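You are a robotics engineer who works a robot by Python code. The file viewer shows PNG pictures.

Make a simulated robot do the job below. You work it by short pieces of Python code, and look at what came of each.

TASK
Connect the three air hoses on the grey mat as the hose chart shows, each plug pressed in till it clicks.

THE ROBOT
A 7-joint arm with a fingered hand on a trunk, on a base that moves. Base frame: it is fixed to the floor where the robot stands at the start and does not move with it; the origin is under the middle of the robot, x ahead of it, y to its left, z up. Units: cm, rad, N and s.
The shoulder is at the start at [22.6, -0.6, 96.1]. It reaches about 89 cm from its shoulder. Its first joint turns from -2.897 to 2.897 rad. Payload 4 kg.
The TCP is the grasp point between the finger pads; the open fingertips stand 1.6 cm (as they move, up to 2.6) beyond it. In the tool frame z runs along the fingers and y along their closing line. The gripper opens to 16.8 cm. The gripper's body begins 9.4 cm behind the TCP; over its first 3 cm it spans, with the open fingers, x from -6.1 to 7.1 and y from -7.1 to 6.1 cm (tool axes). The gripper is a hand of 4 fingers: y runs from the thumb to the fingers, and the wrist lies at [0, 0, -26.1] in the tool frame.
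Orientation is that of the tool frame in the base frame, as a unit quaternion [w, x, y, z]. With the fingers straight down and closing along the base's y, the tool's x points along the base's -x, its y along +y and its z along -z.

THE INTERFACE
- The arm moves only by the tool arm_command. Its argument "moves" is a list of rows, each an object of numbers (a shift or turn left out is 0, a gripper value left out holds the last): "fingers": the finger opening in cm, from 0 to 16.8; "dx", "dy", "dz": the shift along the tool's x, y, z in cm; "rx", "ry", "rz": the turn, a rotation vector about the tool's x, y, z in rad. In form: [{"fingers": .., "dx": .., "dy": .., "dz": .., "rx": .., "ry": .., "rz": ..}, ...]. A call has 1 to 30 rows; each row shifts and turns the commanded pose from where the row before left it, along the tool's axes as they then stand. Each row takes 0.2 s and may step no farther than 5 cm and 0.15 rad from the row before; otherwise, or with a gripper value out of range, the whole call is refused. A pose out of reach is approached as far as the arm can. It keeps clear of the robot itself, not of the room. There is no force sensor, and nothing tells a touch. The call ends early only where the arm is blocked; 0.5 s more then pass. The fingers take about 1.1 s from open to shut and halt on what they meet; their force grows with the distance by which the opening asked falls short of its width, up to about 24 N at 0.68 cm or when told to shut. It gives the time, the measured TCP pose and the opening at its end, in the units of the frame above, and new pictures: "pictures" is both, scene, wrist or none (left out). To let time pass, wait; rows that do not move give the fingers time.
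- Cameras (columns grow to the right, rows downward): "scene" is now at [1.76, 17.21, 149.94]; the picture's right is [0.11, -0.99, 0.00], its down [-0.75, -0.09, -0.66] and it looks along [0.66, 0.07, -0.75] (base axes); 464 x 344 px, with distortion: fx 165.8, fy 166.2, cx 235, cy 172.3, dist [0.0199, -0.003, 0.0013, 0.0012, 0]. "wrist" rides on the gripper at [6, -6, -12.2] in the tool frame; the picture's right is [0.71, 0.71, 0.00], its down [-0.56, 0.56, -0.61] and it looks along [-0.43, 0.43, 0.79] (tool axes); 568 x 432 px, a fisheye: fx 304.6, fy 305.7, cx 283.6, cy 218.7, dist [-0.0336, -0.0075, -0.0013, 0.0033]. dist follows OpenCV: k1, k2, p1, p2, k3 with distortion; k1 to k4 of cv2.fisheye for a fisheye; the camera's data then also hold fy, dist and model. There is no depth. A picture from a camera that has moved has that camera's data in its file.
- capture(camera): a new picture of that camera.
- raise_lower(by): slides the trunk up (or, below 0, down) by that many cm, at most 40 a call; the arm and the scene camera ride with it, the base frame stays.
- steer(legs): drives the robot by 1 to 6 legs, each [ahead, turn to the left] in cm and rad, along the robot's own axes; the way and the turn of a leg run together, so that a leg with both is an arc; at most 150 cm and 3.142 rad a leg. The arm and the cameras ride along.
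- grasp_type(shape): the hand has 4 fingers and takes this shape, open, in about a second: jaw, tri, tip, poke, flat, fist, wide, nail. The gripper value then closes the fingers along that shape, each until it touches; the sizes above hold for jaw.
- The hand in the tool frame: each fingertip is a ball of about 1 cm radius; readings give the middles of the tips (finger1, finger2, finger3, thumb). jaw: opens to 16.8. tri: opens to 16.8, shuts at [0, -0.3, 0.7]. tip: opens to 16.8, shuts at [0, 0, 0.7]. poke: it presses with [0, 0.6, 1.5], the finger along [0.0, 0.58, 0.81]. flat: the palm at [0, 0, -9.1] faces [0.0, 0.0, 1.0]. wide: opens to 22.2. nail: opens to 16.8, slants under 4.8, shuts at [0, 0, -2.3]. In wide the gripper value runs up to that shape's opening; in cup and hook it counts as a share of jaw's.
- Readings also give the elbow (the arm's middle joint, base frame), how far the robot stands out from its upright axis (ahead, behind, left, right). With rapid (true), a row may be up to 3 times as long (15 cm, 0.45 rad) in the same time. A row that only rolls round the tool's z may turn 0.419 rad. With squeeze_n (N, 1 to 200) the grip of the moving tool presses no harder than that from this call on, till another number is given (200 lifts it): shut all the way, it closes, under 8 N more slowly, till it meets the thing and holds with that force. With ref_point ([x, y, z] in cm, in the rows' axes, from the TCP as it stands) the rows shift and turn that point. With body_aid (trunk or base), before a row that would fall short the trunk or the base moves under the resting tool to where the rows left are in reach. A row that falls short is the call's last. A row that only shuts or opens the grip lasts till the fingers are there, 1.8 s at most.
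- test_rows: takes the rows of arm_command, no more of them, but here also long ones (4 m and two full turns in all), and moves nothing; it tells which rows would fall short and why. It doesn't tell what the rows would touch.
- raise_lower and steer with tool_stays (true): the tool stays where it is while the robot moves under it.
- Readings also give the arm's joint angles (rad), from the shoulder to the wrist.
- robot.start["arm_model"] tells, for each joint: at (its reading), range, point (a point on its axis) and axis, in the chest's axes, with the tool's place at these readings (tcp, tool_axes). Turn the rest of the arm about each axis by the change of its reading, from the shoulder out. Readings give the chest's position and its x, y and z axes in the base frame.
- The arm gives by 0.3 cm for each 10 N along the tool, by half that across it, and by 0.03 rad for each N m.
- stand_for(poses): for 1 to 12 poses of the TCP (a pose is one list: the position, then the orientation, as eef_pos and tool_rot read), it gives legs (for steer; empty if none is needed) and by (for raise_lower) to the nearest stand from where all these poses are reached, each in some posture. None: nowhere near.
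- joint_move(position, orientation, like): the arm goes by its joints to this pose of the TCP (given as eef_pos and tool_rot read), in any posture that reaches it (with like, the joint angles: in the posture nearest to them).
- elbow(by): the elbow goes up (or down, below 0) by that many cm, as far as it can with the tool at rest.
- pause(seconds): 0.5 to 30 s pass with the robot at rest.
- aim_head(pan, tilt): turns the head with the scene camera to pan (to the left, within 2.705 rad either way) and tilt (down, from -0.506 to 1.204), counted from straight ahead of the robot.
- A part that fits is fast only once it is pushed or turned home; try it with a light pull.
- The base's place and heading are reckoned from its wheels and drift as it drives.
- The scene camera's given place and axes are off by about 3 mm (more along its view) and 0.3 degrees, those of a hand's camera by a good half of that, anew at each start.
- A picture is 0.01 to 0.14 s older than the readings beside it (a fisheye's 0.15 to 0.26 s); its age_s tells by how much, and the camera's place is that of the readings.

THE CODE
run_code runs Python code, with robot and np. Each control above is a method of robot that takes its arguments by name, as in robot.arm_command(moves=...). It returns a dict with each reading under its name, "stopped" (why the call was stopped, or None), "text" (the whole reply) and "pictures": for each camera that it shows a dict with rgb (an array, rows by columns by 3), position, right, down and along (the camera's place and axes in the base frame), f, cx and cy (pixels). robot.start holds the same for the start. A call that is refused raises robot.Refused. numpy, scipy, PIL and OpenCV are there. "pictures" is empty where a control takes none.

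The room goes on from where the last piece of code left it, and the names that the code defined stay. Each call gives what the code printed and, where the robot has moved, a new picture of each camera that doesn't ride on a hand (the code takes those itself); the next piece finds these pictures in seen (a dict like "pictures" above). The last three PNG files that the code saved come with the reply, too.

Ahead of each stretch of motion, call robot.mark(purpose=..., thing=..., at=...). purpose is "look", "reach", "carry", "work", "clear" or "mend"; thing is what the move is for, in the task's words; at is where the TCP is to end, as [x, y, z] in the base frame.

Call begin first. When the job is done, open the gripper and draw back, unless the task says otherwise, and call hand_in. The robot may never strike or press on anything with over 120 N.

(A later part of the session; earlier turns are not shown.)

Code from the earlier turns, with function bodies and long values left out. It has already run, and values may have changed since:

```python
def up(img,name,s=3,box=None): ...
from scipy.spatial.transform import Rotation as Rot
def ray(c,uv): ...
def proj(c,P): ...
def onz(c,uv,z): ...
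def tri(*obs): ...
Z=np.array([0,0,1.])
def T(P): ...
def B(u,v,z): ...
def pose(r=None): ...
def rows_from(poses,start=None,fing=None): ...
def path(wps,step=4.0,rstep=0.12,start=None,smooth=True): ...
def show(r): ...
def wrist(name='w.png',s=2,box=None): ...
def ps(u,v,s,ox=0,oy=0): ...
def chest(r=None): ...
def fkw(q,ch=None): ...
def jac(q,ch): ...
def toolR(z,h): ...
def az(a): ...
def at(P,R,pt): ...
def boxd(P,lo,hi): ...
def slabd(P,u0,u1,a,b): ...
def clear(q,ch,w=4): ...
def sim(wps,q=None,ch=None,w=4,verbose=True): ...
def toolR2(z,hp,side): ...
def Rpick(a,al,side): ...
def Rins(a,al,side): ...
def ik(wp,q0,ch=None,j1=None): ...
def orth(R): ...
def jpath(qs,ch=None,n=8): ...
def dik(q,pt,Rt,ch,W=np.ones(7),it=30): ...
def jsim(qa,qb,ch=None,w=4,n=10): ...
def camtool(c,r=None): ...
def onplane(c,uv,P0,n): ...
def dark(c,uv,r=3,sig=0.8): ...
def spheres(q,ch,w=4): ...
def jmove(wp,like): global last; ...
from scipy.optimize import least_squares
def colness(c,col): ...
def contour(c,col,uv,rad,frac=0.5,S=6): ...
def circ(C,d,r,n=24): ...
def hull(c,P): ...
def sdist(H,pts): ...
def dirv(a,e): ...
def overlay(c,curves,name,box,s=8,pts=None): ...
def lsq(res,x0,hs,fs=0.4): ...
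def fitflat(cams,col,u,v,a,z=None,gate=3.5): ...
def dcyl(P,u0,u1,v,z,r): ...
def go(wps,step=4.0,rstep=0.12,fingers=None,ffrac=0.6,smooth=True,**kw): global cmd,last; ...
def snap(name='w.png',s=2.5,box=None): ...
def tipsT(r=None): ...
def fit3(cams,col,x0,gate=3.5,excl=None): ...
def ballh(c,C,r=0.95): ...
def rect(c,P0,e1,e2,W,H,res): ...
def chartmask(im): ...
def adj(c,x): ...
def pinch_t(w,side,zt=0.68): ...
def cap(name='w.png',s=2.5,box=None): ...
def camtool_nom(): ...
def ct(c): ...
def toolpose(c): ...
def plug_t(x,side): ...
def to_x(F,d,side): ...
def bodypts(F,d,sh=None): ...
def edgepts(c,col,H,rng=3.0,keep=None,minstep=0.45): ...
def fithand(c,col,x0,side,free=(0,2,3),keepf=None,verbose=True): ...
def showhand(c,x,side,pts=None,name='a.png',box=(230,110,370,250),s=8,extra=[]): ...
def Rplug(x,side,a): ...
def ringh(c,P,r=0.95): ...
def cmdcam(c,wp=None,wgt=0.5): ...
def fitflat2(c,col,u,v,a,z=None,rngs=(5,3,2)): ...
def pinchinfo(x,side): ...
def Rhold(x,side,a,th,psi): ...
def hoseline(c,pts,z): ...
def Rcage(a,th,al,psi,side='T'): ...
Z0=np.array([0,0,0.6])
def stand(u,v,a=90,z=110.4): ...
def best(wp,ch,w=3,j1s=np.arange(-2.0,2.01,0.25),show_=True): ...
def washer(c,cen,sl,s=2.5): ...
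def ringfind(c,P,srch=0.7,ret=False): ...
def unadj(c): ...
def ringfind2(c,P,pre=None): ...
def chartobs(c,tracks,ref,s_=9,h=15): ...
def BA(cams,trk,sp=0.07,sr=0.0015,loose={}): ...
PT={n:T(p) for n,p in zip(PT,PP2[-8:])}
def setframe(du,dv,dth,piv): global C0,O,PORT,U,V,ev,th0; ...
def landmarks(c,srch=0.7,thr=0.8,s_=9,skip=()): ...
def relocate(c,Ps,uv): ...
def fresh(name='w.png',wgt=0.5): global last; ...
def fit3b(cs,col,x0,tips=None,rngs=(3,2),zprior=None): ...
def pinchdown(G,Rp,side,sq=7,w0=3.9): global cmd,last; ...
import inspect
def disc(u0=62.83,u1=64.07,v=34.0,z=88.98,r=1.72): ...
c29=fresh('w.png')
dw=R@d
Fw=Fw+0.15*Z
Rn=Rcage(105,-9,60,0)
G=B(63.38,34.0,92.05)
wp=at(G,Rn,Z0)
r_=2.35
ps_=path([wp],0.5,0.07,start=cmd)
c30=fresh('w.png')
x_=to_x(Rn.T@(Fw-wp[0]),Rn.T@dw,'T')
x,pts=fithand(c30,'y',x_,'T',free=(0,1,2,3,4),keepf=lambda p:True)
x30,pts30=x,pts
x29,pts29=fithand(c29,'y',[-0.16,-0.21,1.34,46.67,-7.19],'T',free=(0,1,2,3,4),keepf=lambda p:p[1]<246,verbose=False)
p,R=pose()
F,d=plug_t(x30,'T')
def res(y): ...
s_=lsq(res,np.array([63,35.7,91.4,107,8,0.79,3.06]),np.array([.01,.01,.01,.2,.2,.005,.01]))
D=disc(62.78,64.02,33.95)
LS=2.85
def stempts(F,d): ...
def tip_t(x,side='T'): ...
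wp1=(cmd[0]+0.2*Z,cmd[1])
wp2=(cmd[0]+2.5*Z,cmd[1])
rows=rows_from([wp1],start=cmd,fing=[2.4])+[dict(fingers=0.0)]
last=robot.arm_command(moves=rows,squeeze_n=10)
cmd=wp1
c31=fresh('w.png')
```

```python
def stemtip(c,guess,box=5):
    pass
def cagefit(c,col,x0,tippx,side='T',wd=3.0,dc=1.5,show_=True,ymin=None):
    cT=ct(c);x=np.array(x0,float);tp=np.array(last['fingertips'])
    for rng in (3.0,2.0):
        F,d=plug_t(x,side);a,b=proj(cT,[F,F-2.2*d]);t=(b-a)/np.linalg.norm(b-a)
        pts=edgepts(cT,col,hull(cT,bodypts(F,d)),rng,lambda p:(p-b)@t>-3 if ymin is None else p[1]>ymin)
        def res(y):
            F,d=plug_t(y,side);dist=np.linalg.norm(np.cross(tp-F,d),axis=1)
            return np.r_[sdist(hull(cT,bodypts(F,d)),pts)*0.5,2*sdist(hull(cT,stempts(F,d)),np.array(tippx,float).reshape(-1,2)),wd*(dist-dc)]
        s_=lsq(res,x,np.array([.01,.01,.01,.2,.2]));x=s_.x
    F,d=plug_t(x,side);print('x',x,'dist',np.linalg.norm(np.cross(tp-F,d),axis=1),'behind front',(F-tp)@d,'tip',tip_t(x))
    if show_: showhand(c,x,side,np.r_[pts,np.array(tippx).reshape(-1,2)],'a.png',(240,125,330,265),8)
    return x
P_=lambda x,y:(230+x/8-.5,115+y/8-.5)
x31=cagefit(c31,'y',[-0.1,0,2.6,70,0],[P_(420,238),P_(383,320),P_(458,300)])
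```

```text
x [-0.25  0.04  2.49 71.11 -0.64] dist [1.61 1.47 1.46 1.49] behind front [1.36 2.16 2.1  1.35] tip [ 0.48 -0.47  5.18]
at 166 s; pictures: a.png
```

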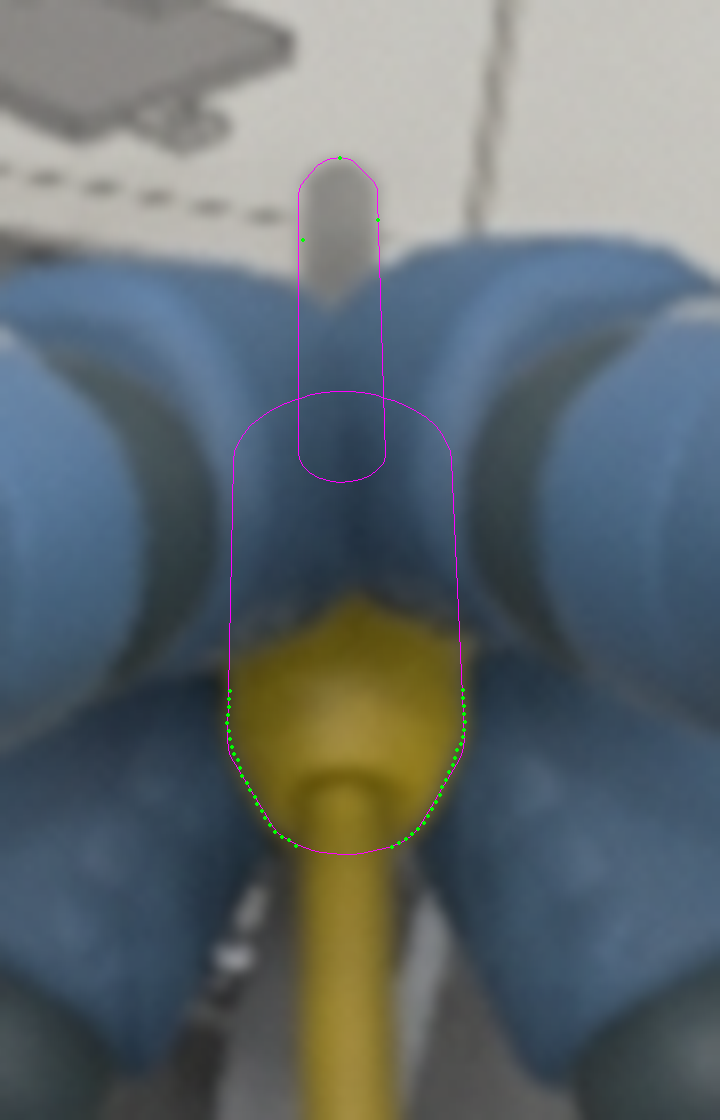

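```python
def plugwp(x,P,a,th,psi=0,side='T'):
    R=Rhold(x,side,a,th,psi);return at(P,R,tip_t(x,side))
p,R=pose();print(T(p+R@tip_t(x31)))
for a in (150,165,180,200):
    print(a)
    wps=[plugwp(x31,B(60,37,97),112,15),plugwp(x31,B(52,35.5,98.5),(112+a)/2+5,55),plugwp(x31,B(43.3,34.4,95),a,90),plugwp(x31,B(43.3,34.4,88.5),a,90)]
    sim(wps,w=1.5)
```

```text
[62.15 38.34 93.54]
150
[61.72 32.65 99.34] q [ 1.18 -0.45  0.41  2.11 -0.82  0.01  1.6 ] err 0.00 marg 0.41 [(2.1, 'pusher', 'dist'), (4.4, 'chart1', 'palm'), (4.7, 'washer', 'prox')] sh [ 53.66 -15.5 ]
[ 53.48  34.03 103.3 ] q [ 0.8  -0.46  0.37  1.52 -0.54  1.06  1.78] err 0.01 marg 0.47 [(2.5, 'chart1', 'palm'), (6.0, 'pusher', 'dist'), (10.4, 'washer', 'dist')] sh [ 50.09 -10.46]
[ 42.38  34.9  100.12] q [-0.05 -0.12  0.76  1.06  1.38  1.32  0.21] err 0.76 marg 0.09 [(6.1, 'chart1', 'palm'), (7.6, 'pusher', 'dist'), (8.8, 'valve', 'dist')] sh [37.04 -5.88]
[42.38 34.9  93.62] q [-0.52  0.51  1.09  0.7   1.46  1.29 -0.04] err 0.41 marg 0.00 [(1.4, 'pusher', 'dist'), (2.1, 'chart1', 'J4'), (3.9, 'valve', 'prox')] sh [29.85 -8.29]
165
[61.72 32.65 99.34] q [ 1.18 -0.45  0.41  2.11 -0.82  0.01  1.6 ] err 0.00 marg 0.41 [(2.1, 'pusher', 'dist'), (4.4, 'chart1', 'palm'), (4.7, 'washer', 'prox')] sh [ 53.66 -15.5 ]
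[ 53.65  34.24 103.3 ] q [ 0.81 -0.44  0.43  1.43 -0.64  1.11  1.72] err 0.01 marg 0.47 [(2.9, 'chart1', 'palm'), (6.0, 'pusher', 'dist'), (10.4, 'washer', 'dist')] sh [ 50.15 -10.51]
[ 42.28  34.64 100.12] q [ 0.18 -0.45  0.63  1.27  1.08  1.26  0.36] err 0.02 marg 0.38 [(6.6, 'chart1', 'palm'), (7.8, 'pusher', 'dist'), (9.1, 'valve', 'dist')] sh [40.94 -5.98]
[42.28 34.64 93.62] q [ 0.39 -0.69  0.69  1.4   0.72  1.15  0.77] err 0.01 marg 0.45 [(1.4, 'pusher', 'dist'), (4.0, 'valve', 'prox'), (6.2, 'table', 'dist')] sh [44.31 -6.84]
180
[61.72 32.65 99.34] q [ 1.18 -0.45  0.41  2.11 -0.82  0.01  1.6 ] err 0.00 marg 0.41 [(2.1, 'pusher', 'dist'), (4.4, 'chart1', 'palm'), (4.7, 'washer', 'prox')] sh [ 53.66 -15.5 ]
[ 53.81  34.47 103.3 ] q [ 0.8  -0.4   0.5   1.34 -0.76  1.16  1.69] err 0.02 marg 0.47 [(3.4, 'chart1', 'palm'), (5.9, 'pusher', 'dist'), (10.4, 'washer', 'dist')] sh [ 50.04 -10.41]
[ 42.25  34.37 100.12] q [ 0.38 -0.73  0.55  1.4   0.91  1.18  0.36] err 0.01 marg 0.56 [(7.2, 'chart1', 'palm'), (7.9, 'pusher', 'dist'), (9.4, 'valve', 'dist')] sh [44.18 -6.79]
[42.25 34.37 93.62] q [ 0.51 -0.86  0.64  1.48  0.66  1.06  0.64] err 0.02 marg 0.60 [(1.6, 'pusher', 'dist'), (4.3, 'valve', 'prox'), (5.1, 'chart1', 'J5')] sh [46.06 -7.6 ]
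200
[61.72 32.65 99.34] q [ 1.18 -0.45  0.41  2.11 -0.82  0.01  1.6 ] err 0.00 marg 0.41 [(2.1, 'pusher', 'dist'), (4.4, 'chart1', 'palm'), (4.7, 'washer', 'prox')] sh [ 53.66 -15.5 ]
[ 53.96  34.8  103.3 ] q [ 0.74 -0.28  0.61  1.17 -1.01  1.24  1.72] err 0.02 marg 0.45 [(3.8, 'chart1', 'palm'), (5.9, 'pusher', 'dist'), (10.4, 'washer', 'dist')] sh [49.24 -9.7 ]
[ 42.33  34.01 100.12] q [ 0.67 -1.1   0.53  1.42  0.8   1.1   0.2 ] err 0.02 marg 0.52 [(7.0, 'chart1', 'palm'), (7.8, 'pusher', 'dist'), (9.2, 'valve', 'dist')] sh [48.43 -9.06]
[42.33 34.01 93.62] q [ 0.77 -1.19  0.64  1.47  0.61  0.97  0.41] err 0.01 marg 0.70 [(1.3, 'pusher', 'dist'), (3.3, 'chart1', 'J5'), (4.1, 'valve', 'prox')] sh [ 49.7 -10.1]
at 166 s; pictures: none, as the robot has not moved
```

```python
wps=[plugwp(x31,B(61,38,98),114,18),plugwp(x31,B(53,36.5,99.5),148,55),plugwp(x31,B(44.5,34.6,96.5),177,86),plugwp(x31,B(43.3,34.4,93.8),180,90)]
robot.mark(purpose='carry',thing='yellow hose, plug to pusher PUSH',at=[float(x) for x in wps[-1][0]])
go(wps,step=3.0,rstep=0.09,squeeze_n=20)
c32=fresh('w.png')
print(last['fingertips'],last['gripper_width'])
up(c32['rgb'],'b.png',8,(230,115,340,265))
```

```text
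t 171.5 stopped None tcp [69.38 47.89 98.88] T [42.03 34.32 98.88] w 0.56 q [0.417, -0.771, 0.565, 1.417, 0.843, 1.162, 0.431] elbowT [ 37.97   9.09 130.62] trunk [-58.8, 0.2]
  errT [-0.22 -0.05 -0.04] [2. 2. 0.] tips [[1.0, 0.01, 0.73], [-0.02, 1.98, 0.48], [-1.8, -0.04, 0.53], [0.03, -0.82, 0.78]]
[[1.0, 0.01, 0.73], [-0.02, 1.98, 0.48], [-1.8, -0.04, 0.53], [0.03, -0.82, 0.78]] 0.56
at 172 s; pictures: scene, w.png, b.png
```

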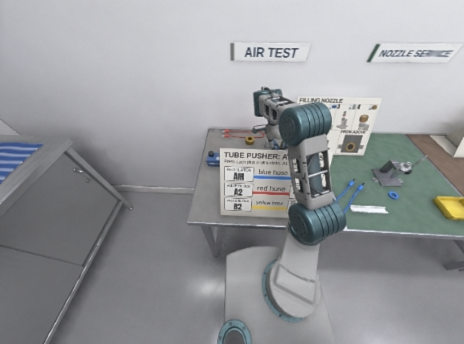

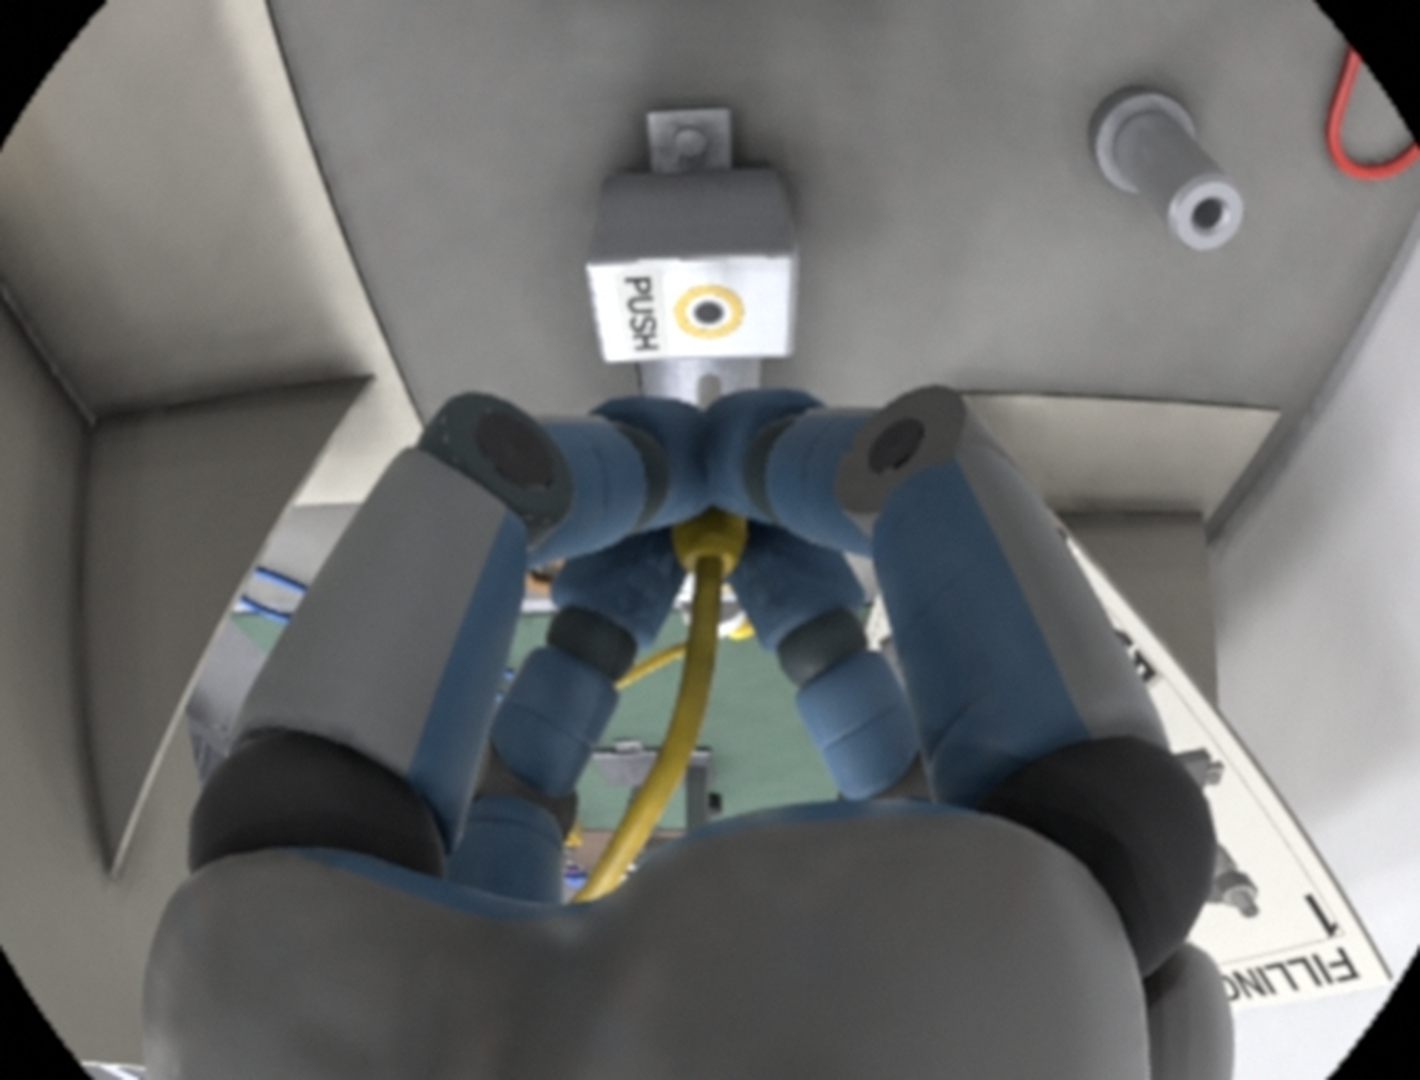

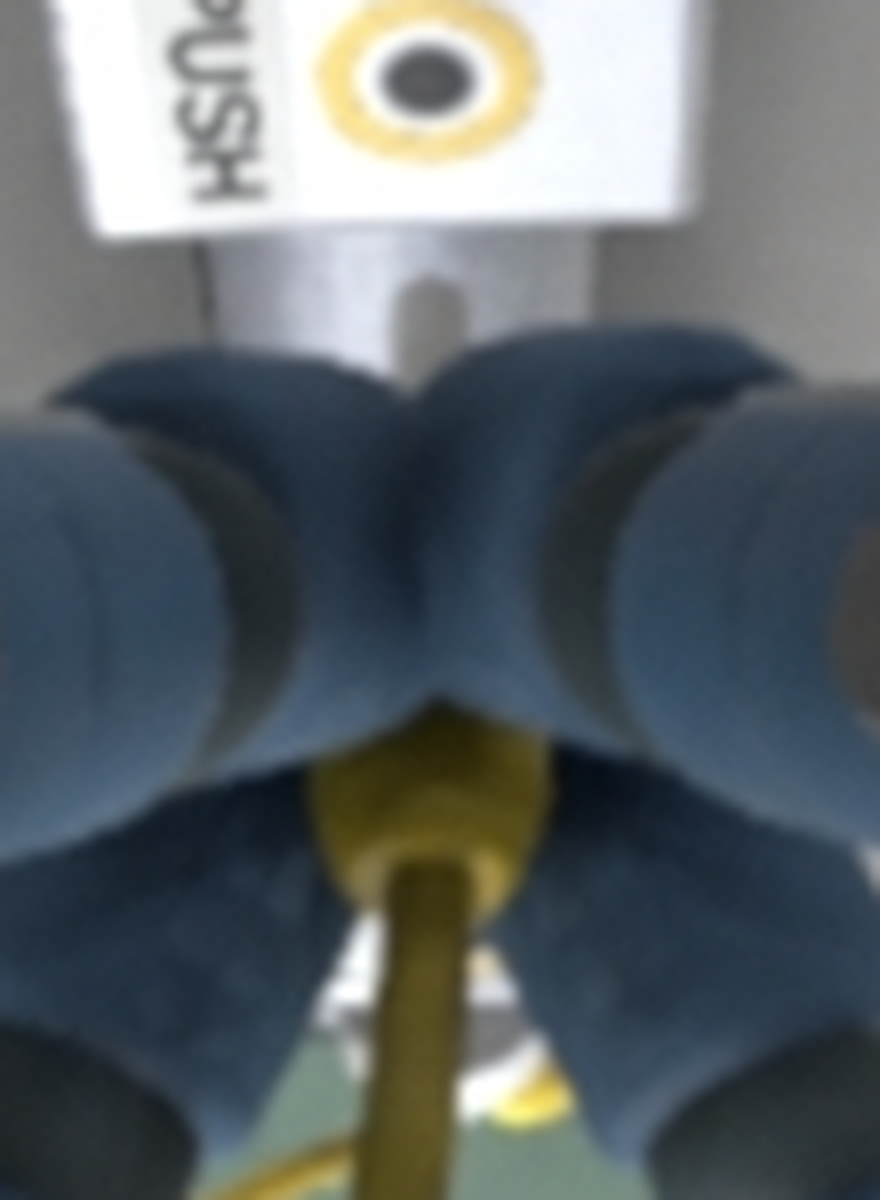

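```python
x32=cagefit(c32,'y',x31,[P_(431,275),P_(392,330),P_(470,320)],dc=1.47)
f=ringfind(c32,B(*PT['PUSH']),0.7);print(f)
hp=P_(428,79);print(hp)
Ph=onz(c32,hp,91.28) if False else None
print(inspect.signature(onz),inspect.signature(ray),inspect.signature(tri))
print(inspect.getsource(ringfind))
```

```text
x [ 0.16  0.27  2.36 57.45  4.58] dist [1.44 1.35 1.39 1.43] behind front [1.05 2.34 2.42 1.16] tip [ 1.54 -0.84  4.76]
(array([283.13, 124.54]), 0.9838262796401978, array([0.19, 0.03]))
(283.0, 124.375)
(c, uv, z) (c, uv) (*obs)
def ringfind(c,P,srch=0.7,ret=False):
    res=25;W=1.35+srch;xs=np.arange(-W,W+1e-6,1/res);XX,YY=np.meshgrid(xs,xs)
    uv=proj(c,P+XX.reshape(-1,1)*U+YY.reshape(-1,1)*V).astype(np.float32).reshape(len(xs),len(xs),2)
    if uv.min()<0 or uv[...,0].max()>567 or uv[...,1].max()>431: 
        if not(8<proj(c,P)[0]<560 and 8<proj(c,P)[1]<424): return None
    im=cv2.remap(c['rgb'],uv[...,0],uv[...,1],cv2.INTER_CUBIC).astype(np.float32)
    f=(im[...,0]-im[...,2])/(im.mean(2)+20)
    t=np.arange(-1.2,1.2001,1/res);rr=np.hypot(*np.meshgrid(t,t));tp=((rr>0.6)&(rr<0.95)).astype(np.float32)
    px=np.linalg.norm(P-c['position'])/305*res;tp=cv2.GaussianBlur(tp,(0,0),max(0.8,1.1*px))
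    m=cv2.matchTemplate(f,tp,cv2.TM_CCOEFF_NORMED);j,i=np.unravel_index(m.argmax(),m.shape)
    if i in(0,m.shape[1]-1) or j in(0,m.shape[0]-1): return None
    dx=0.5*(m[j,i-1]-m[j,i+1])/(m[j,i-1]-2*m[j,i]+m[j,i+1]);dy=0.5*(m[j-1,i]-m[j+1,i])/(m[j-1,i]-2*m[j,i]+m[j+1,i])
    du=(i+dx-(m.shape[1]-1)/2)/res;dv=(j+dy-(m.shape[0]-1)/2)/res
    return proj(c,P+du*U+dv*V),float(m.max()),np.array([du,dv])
at 172 s; pictures: a.png
```

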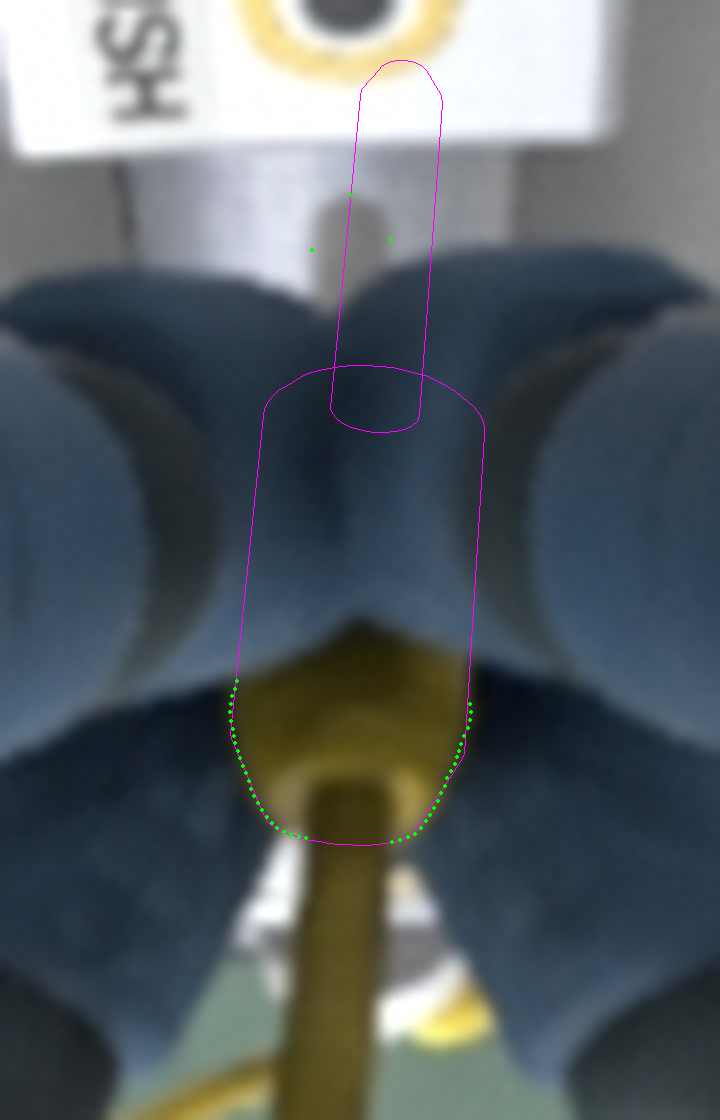

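```python
def cagefit(c,col,x0,tippx,side='T',wd=3.0,dc=1.47,show_=True,ymin=None,box=(240,115,330,255)):
    cT=ct(c);x=np.array(x0,float);tp=np.array(last['fingertips'])
    for rng in (3.0,2.0,2.0):
        F,d=plug_t(x,side);a,b=proj(cT,[F,F-2.2*d]);t=(b-a)/np.linalg.norm(b-a)
        pts=edgepts(cT,col,hull(cT,bodypts(F,d)),rng,lambda p:(p-b)@t>-3 if ymin is None else p[1]>ymin)
        def res(y):
            F,d=plug_t(y,side);dist=np.linalg.norm(np.cross(tp-F,d),axis=1)
            e=[] if tippx is None else 3*np.array([proj(cT,F+(LS-0.15)*d)[0]-tippx[0],proj(cT,stempts(F,d))[:,1].min()-tippx[1]])
            return np.r_[sdist(hull(cT,bodypts(F,d)),pts)*0.5,e,wd*(dist-dc)]
        s_=least_squares(res,x,x_scale=[.1,.1,.1,2,2],diff_step=None,jac=lambda y:np.array([(res(y+h)-res(y-h))/(2*h.sum()) for h in np.diag([.01,.01,.01,.2,.2])]).T);x=s_.x
    F,d=plug_t(x,side);print('x',x,'dist',np.linalg.norm(np.cross(tp-F,d),axis=1),'behind front',(F-tp)@d,'tip',tip_t(x),'res',np.std(s_.fun))
    if show_: showhand(c,x,side,pts,'a.png',box,8)
    return x
x32=cagefit(c32,'y',[-0.35,0.05,2.45,74,0],P_(431,275))
p,R=pose();print('tip',T(p+R@tip_t(x32)),'cmd tip',T(cmd[0]+cmd[1]@tip_t(x32)),'hole',T(onz(c32,f[0],91.28)))
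```

```text
x [-0.35  0.09  2.44 76.34  0.25] dist [1.55 1.42 1.45 1.46] behind front [1.41 2.15 2.08 1.4 ] tip [ 0.31 -0.16  5.21] res 0.19865938313124895
tip [43.39 34.43 93.84] cmd tip [43.64 34.49 93.89] hole [43.49 34.44 91.28]
at 172 s; pictures: a.png
```

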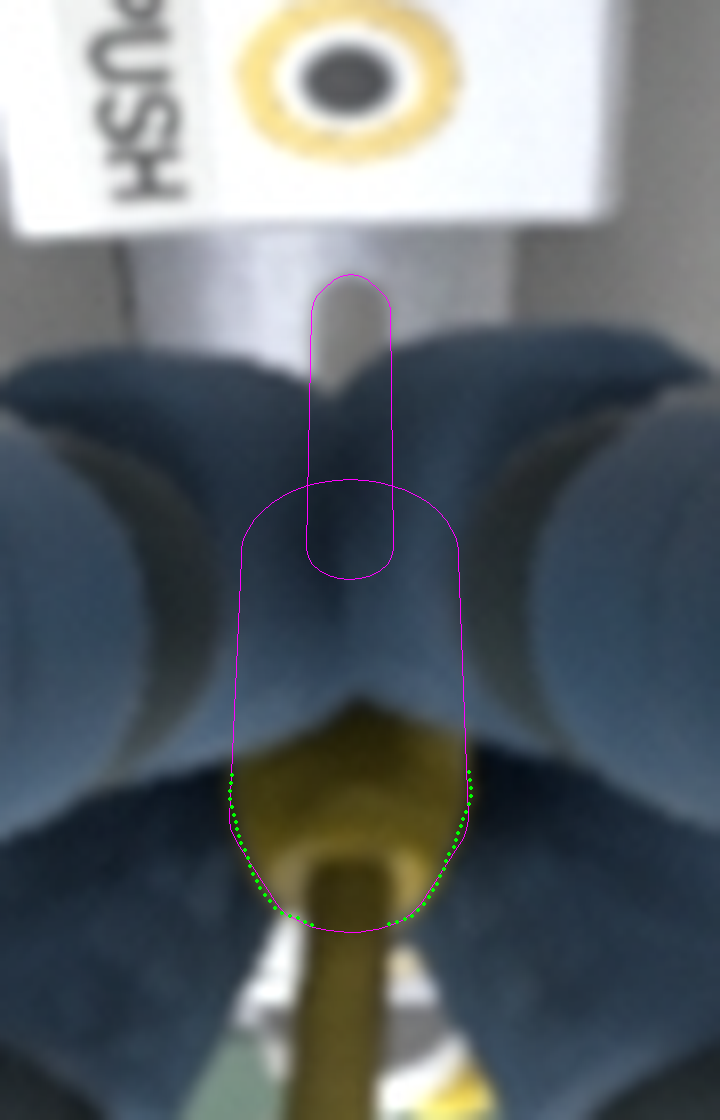

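```python
wp=plugwp(x32,B(43.45,34.44,91.75),180,90)
go([wp],step=1.0,rstep=0.05)
c33=fresh('w.png')
print(last['fingertips'],last['gripper_width'])
up(c33['rgb'],'b.png',12,(250,120,320,180))
f33=ringfind(c33,B(43.45,34.44,91.28),0.7);print(f33)
p,R=pose();print('tip',T(p+R@tip_t(x32)),'hole',T(onz(c33,f33[0],91.28)))
```

```text
t 173.7 stopped None tcp [69.45 47.52 96.65] T [42.4  34.25 96.65] w 0.56 q [0.543, -0.838, 0.557, 1.463, 0.56, 1.141, 0.588] elbowT [ 41.25   8.53 130.62] trunk [-58.8, 0.2]
  errT [-0.13 -0.1  -0.24] [ 0.  1. -2.] tips [[1.0, 0.01, 0.73], [-0.02, 1.98, 0.48], [-1.8, -0.04, 0.53], [0.03, -0.82, 0.78]]
[[1.0, 0.01, 0.73], [-0.02, 1.98, 0.48], [-1.8, -0.04, 0.53], [0.03, -0.82, 0.78]] 0.56
(array([284.71, 148.2 ]), 0.867311954498291, array([-0.04,  0.01]))
tip [43.31 34.33 91.5 ] hole [43.41 34.45 91.28]
at 174 s; pictures: scene, w.png, b.png
```

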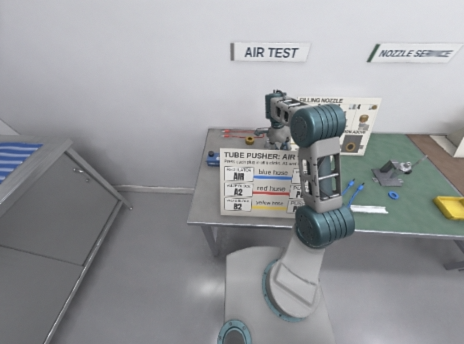

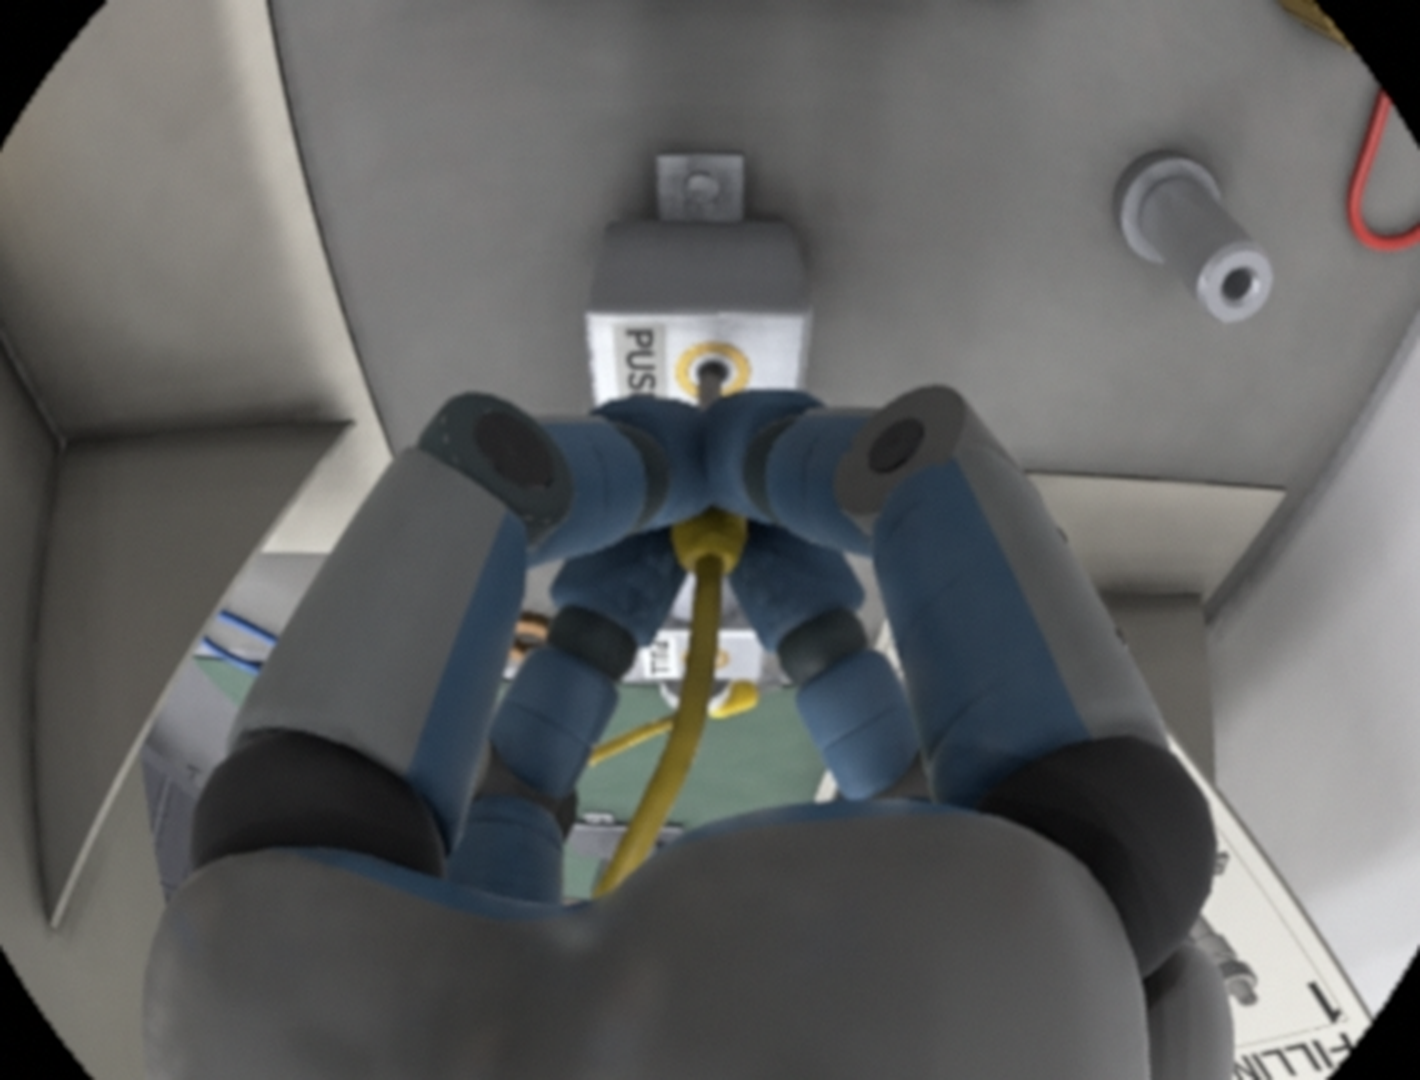

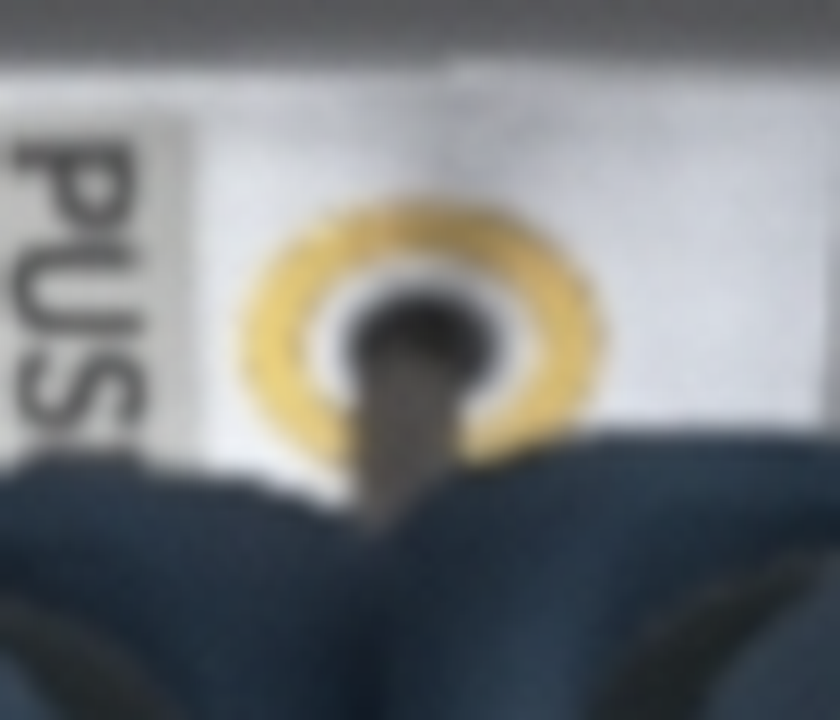

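```python
def tipz(x): p,R=pose();return T(p+R@tip_t(x))
def press(x,P,a,z,step=0.6,**kw):
    global last,cmd
    wp=plugwp(x,B(P[0],P[1],z),a,90);ps_=path([wp],step,0.05,start=cmd)
    last=robot.arm_command(moves=rows_from(ps_,start=cmd),**kw);cmd=wp
    p,R=pose();e=T(p)-T(wp[0]);print('z',z,'tip',tipz(x),'err',e,np.round(Rot.from_matrix(R@wp[1].T).as_rotvec()*1000),last['stopped'],last['fingertips']);return e
Pi=(43.5,34.51)
robot.mark(purpose='work',thing='yellow hose, plug into pusher PUSH',at=[float(x) for x in plugwp(x32,B(*Pi,88.4),180,90)[0]])
e=press(x32,Pi,180,89.9,squeeze_n=24)
if e[2]<0.35: e=press(x32,Pi,180,88.3)
c34=fresh('w.png');print(tipz(x32),last['fingertips'])
up(c34['rgb'],'b.png',8,(230,115,340,265))
```

```text
z 89.9 tip [43.24 34.38 90.17] err [-0.24 -0.12  0.28] [ 2.  2. -0.] None [[0.89, 0.05, 0.72], [0.04, 1.96, 0.52], [-1.8, -0.04, 0.53], [0.01, -0.69, 0.78]]
z 88.3 tip [43.21 34.44 88.93] err [-0.27 -0.08  0.64] [ 4. -1. -2.] None [[0.89, 0.05, 0.72], [0.04, 1.96, 0.52], [-1.8, -0.04, 0.53], [0.01, -0.69, 0.78]]
[43.21 34.44 88.93] [[0.89, 0.05, 0.72], [0.04, 1.96, 0.52], [-1.8, -0.04, 0.53], [0.01, -0.69, 0.78]]
at 178 s; pictures: scene, w.png, b.png
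```

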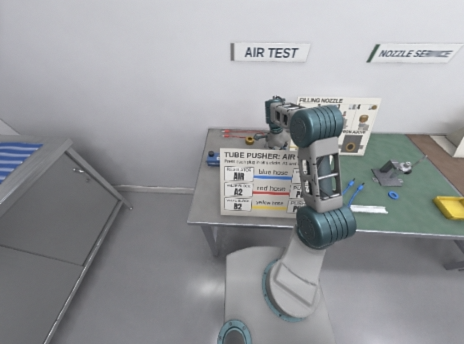

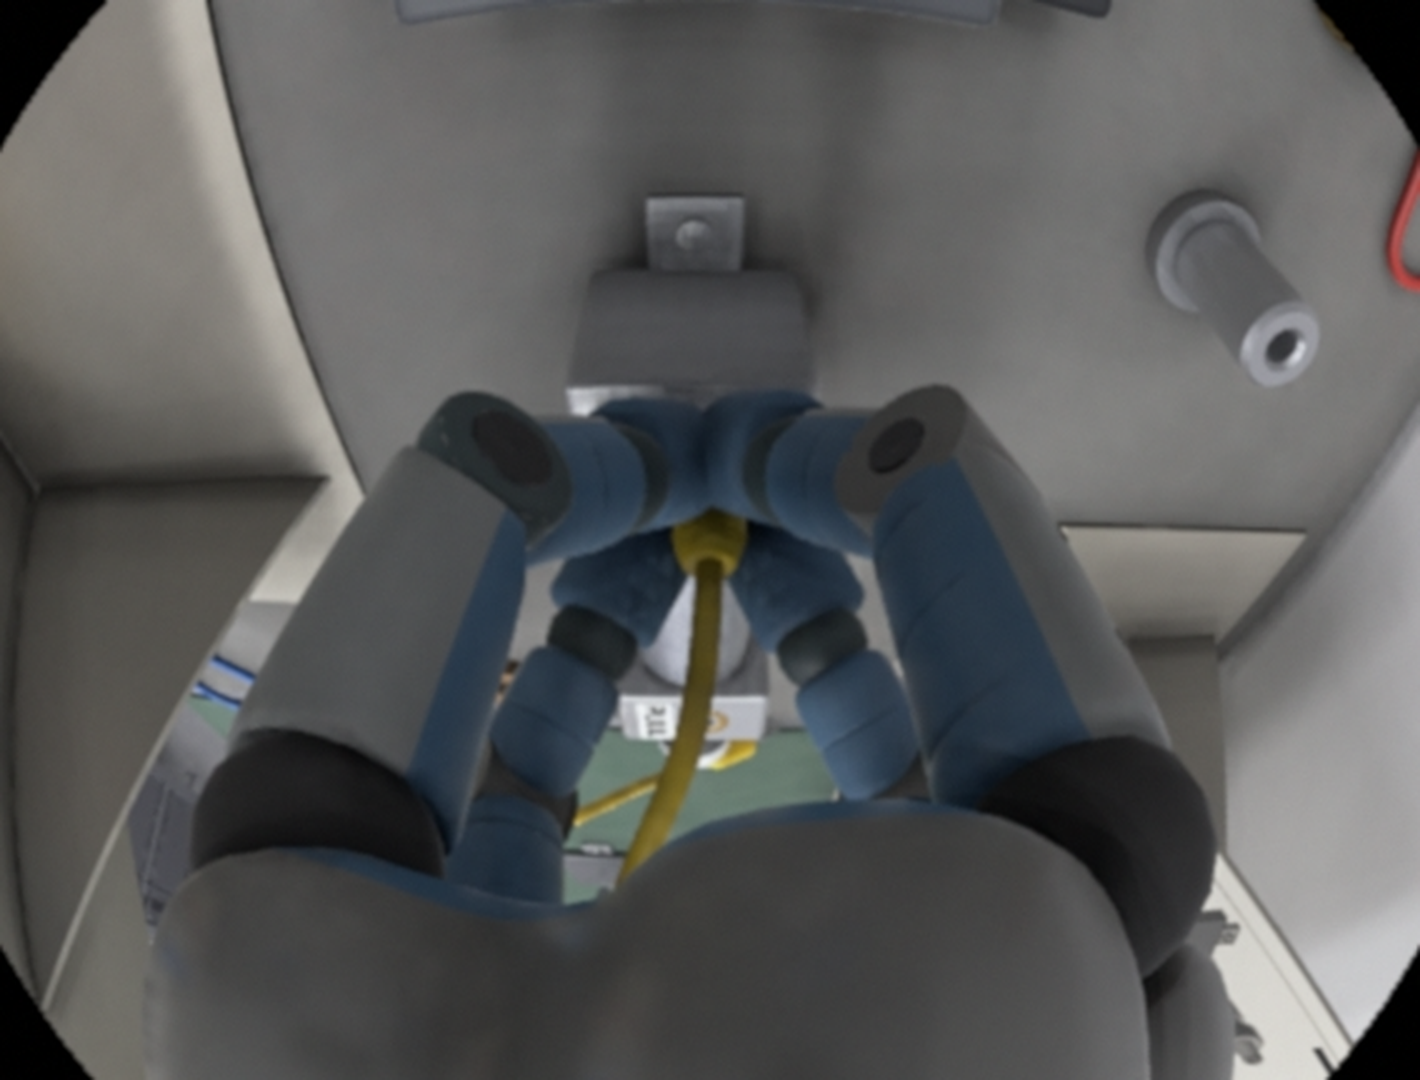

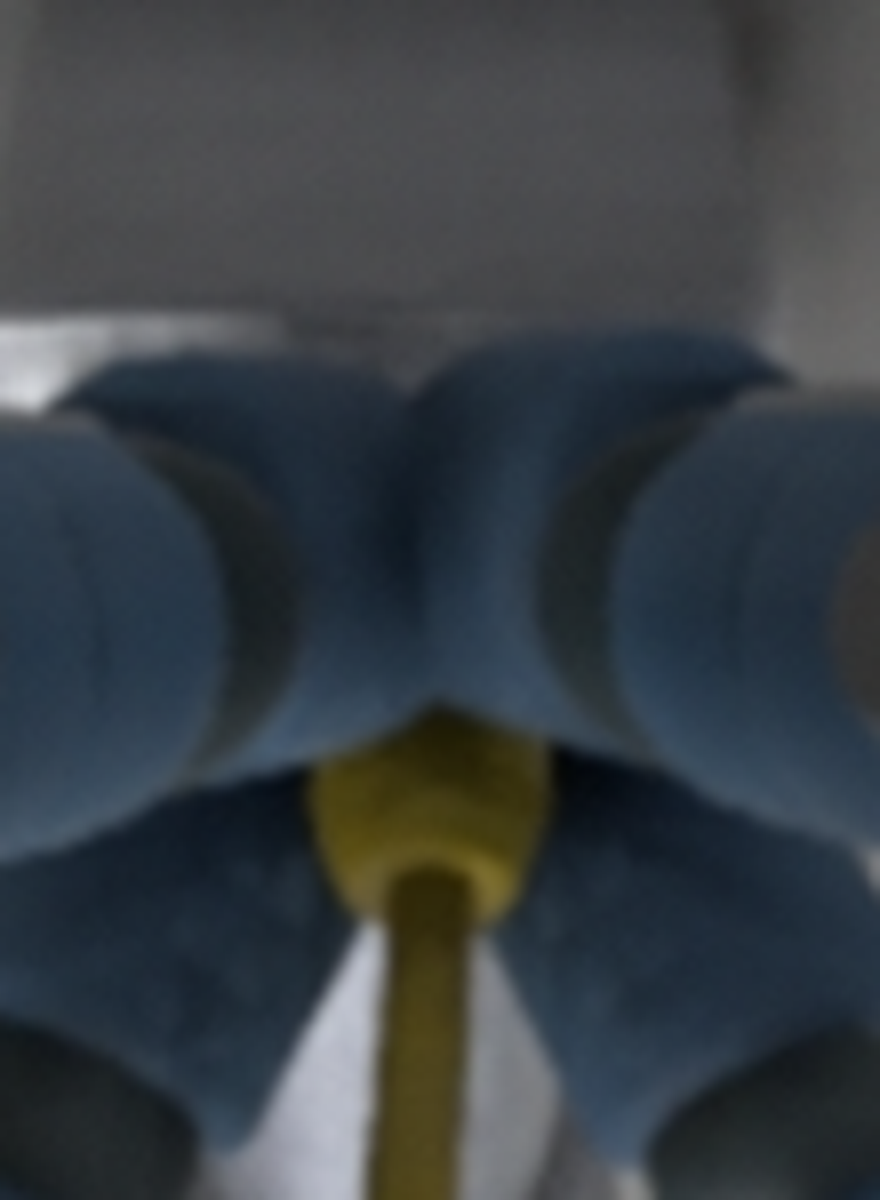

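```python
Pi=(43.3,34.45)
e=press(x32,Pi,180,87.8,step=0.3)
c35=fresh('w.png');print(tipz(x32),last['fingertips'])
up(c35['rgb'],'b.png',8,(230,115,340,265))
```

```text
z 87.8 tip [43.12 34.37 88.52] err [-0.17 -0.12  0.72] [ 5. -6. -4.] None [[0.89, 0.05, 0.72], [0.04, 1.96, 0.52], [-1.8, -0.04, 0.53], [0.01, -0.69, 0.78]]
[43.11 34.36 88.52] [[0.89, 0.05, 0.72], [0.04, 1.96, 0.52], [-1.8, -0.04, 0.53], [0.01, -0.69, 0.78]]
at 179 s; pictures: scene, w.png, b.png
```

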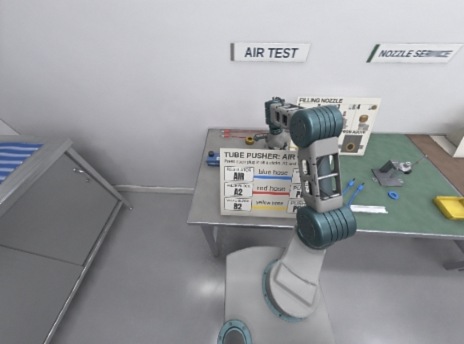

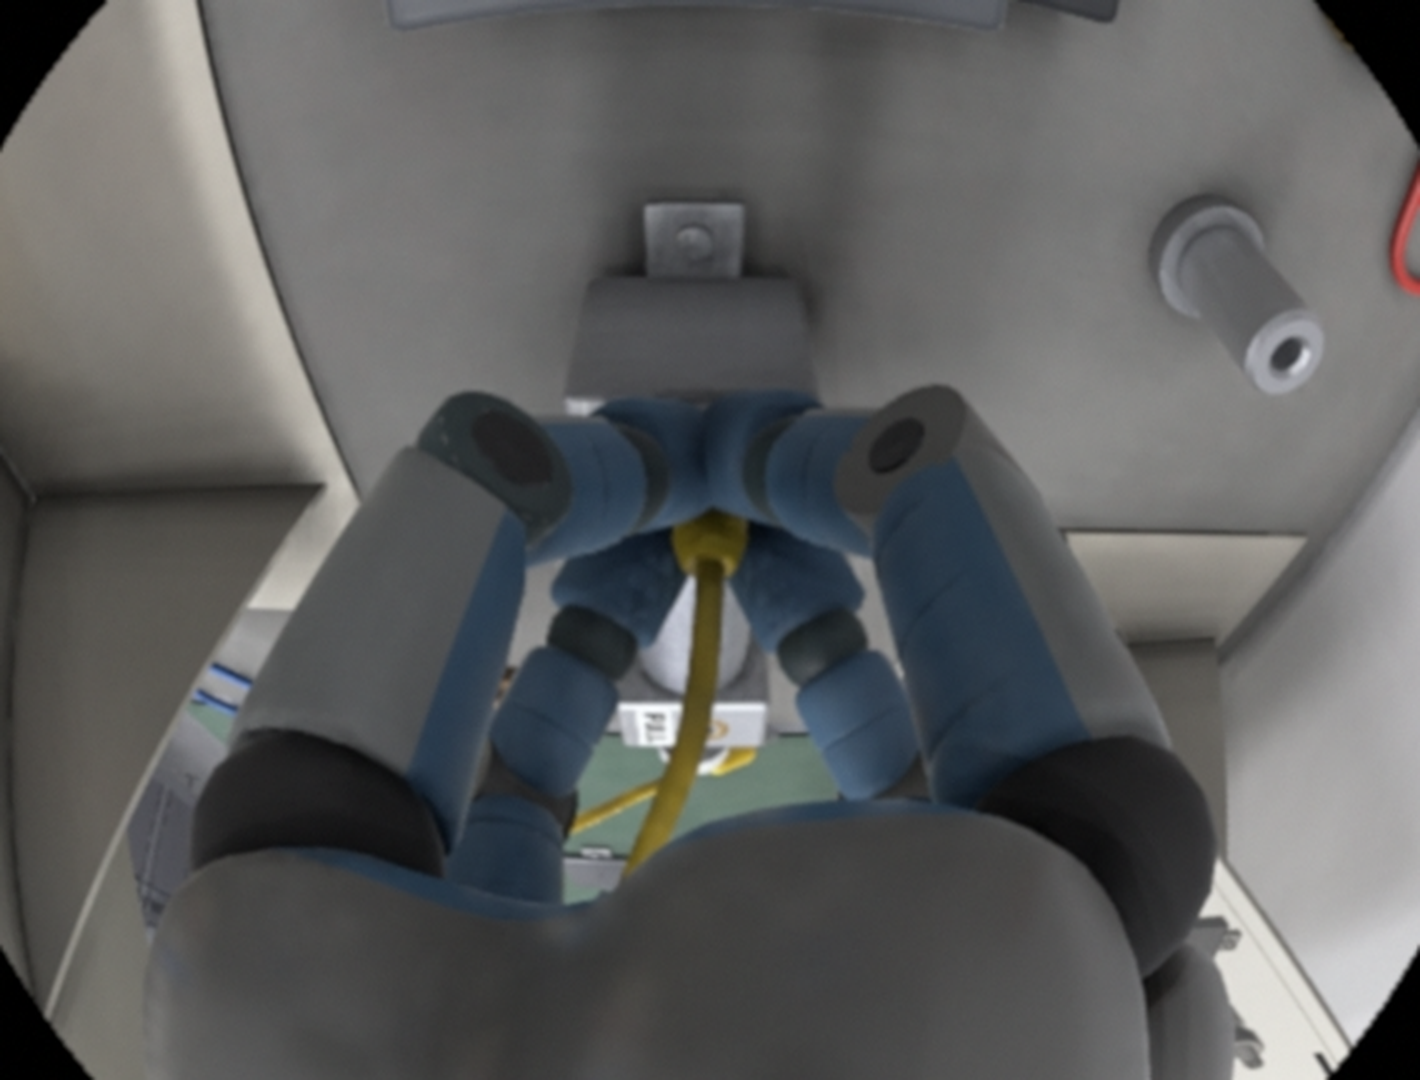

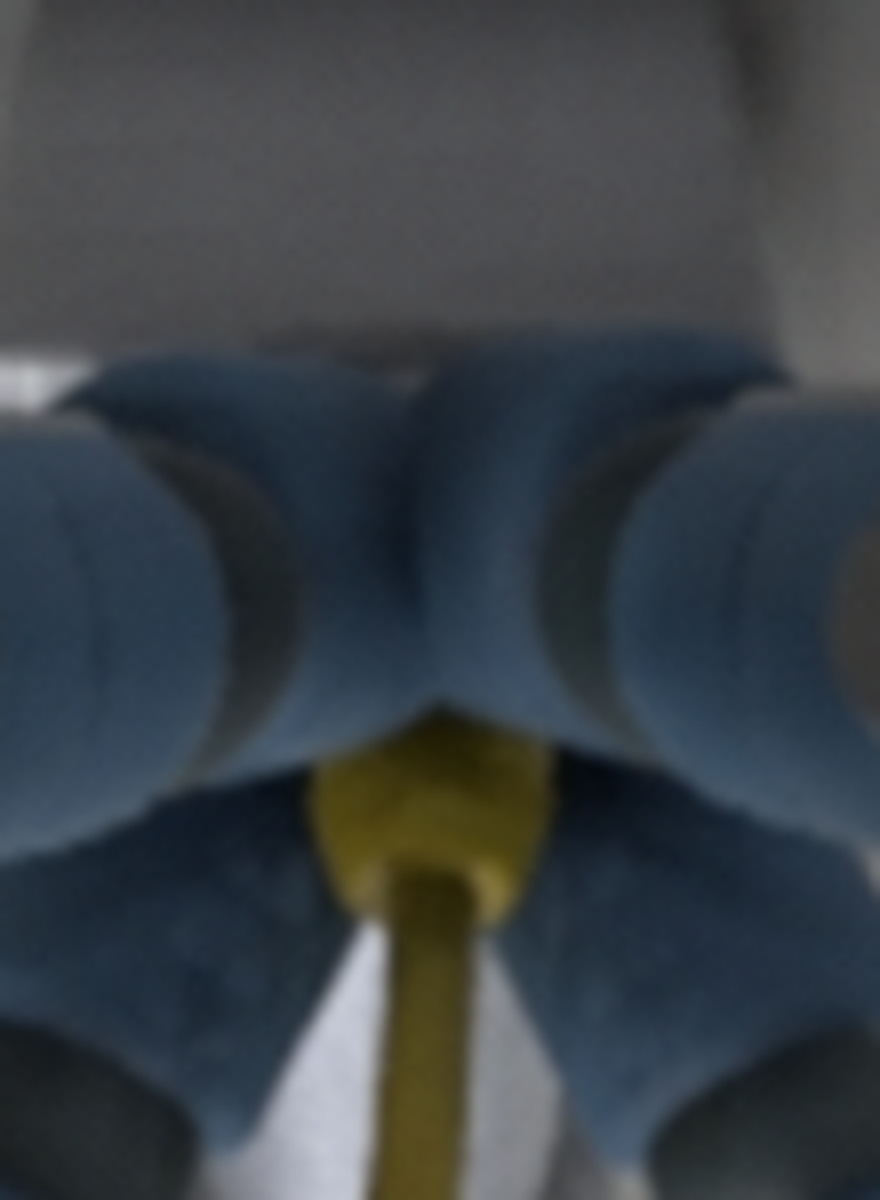

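```python
Pi=(43.22,34.42)
e=press(x32,Pi,180,87.4,step=0.3)
zb=tipz(x32)[2]
e=press(x32,Pi,180,zb+0.55,step=0.5)
c36=fresh('w.png');print(tipz(x32),last['fingertips'])
up(c36['rgb'],'b.png',8,(230,115,340,265))
```

```text
z 87.4 tip [43.12 34.36 88.48] err [-0.1  -0.09  1.08] [ 3. -7. -6.] None [[0.89, 0.05, 0.72], [0.02, 1.99, 0.47], [-1.69, -0.09, 0.45], [0.01, -0.69, 0.78]]
z 89.02807718893031 tip [43.16 34.39 88.67] err [-0.05  0.   -0.35] [ 1.  6. -3.] None [[0.89, 0.05, 0.72], [0.02, 1.99, 0.47], [-1.77, -0.04, 0.43], [0.01, -0.69, 0.78]]
[43.11 34.42 88.69] [[0.89, 0.05, 0.72], [0.02, 1.99, 0.47], [-1.77, -0.04, 0.43], [-0.1, -0.74, 0.73]]
at 182 s; pictures: scene, w.png, b.png
```

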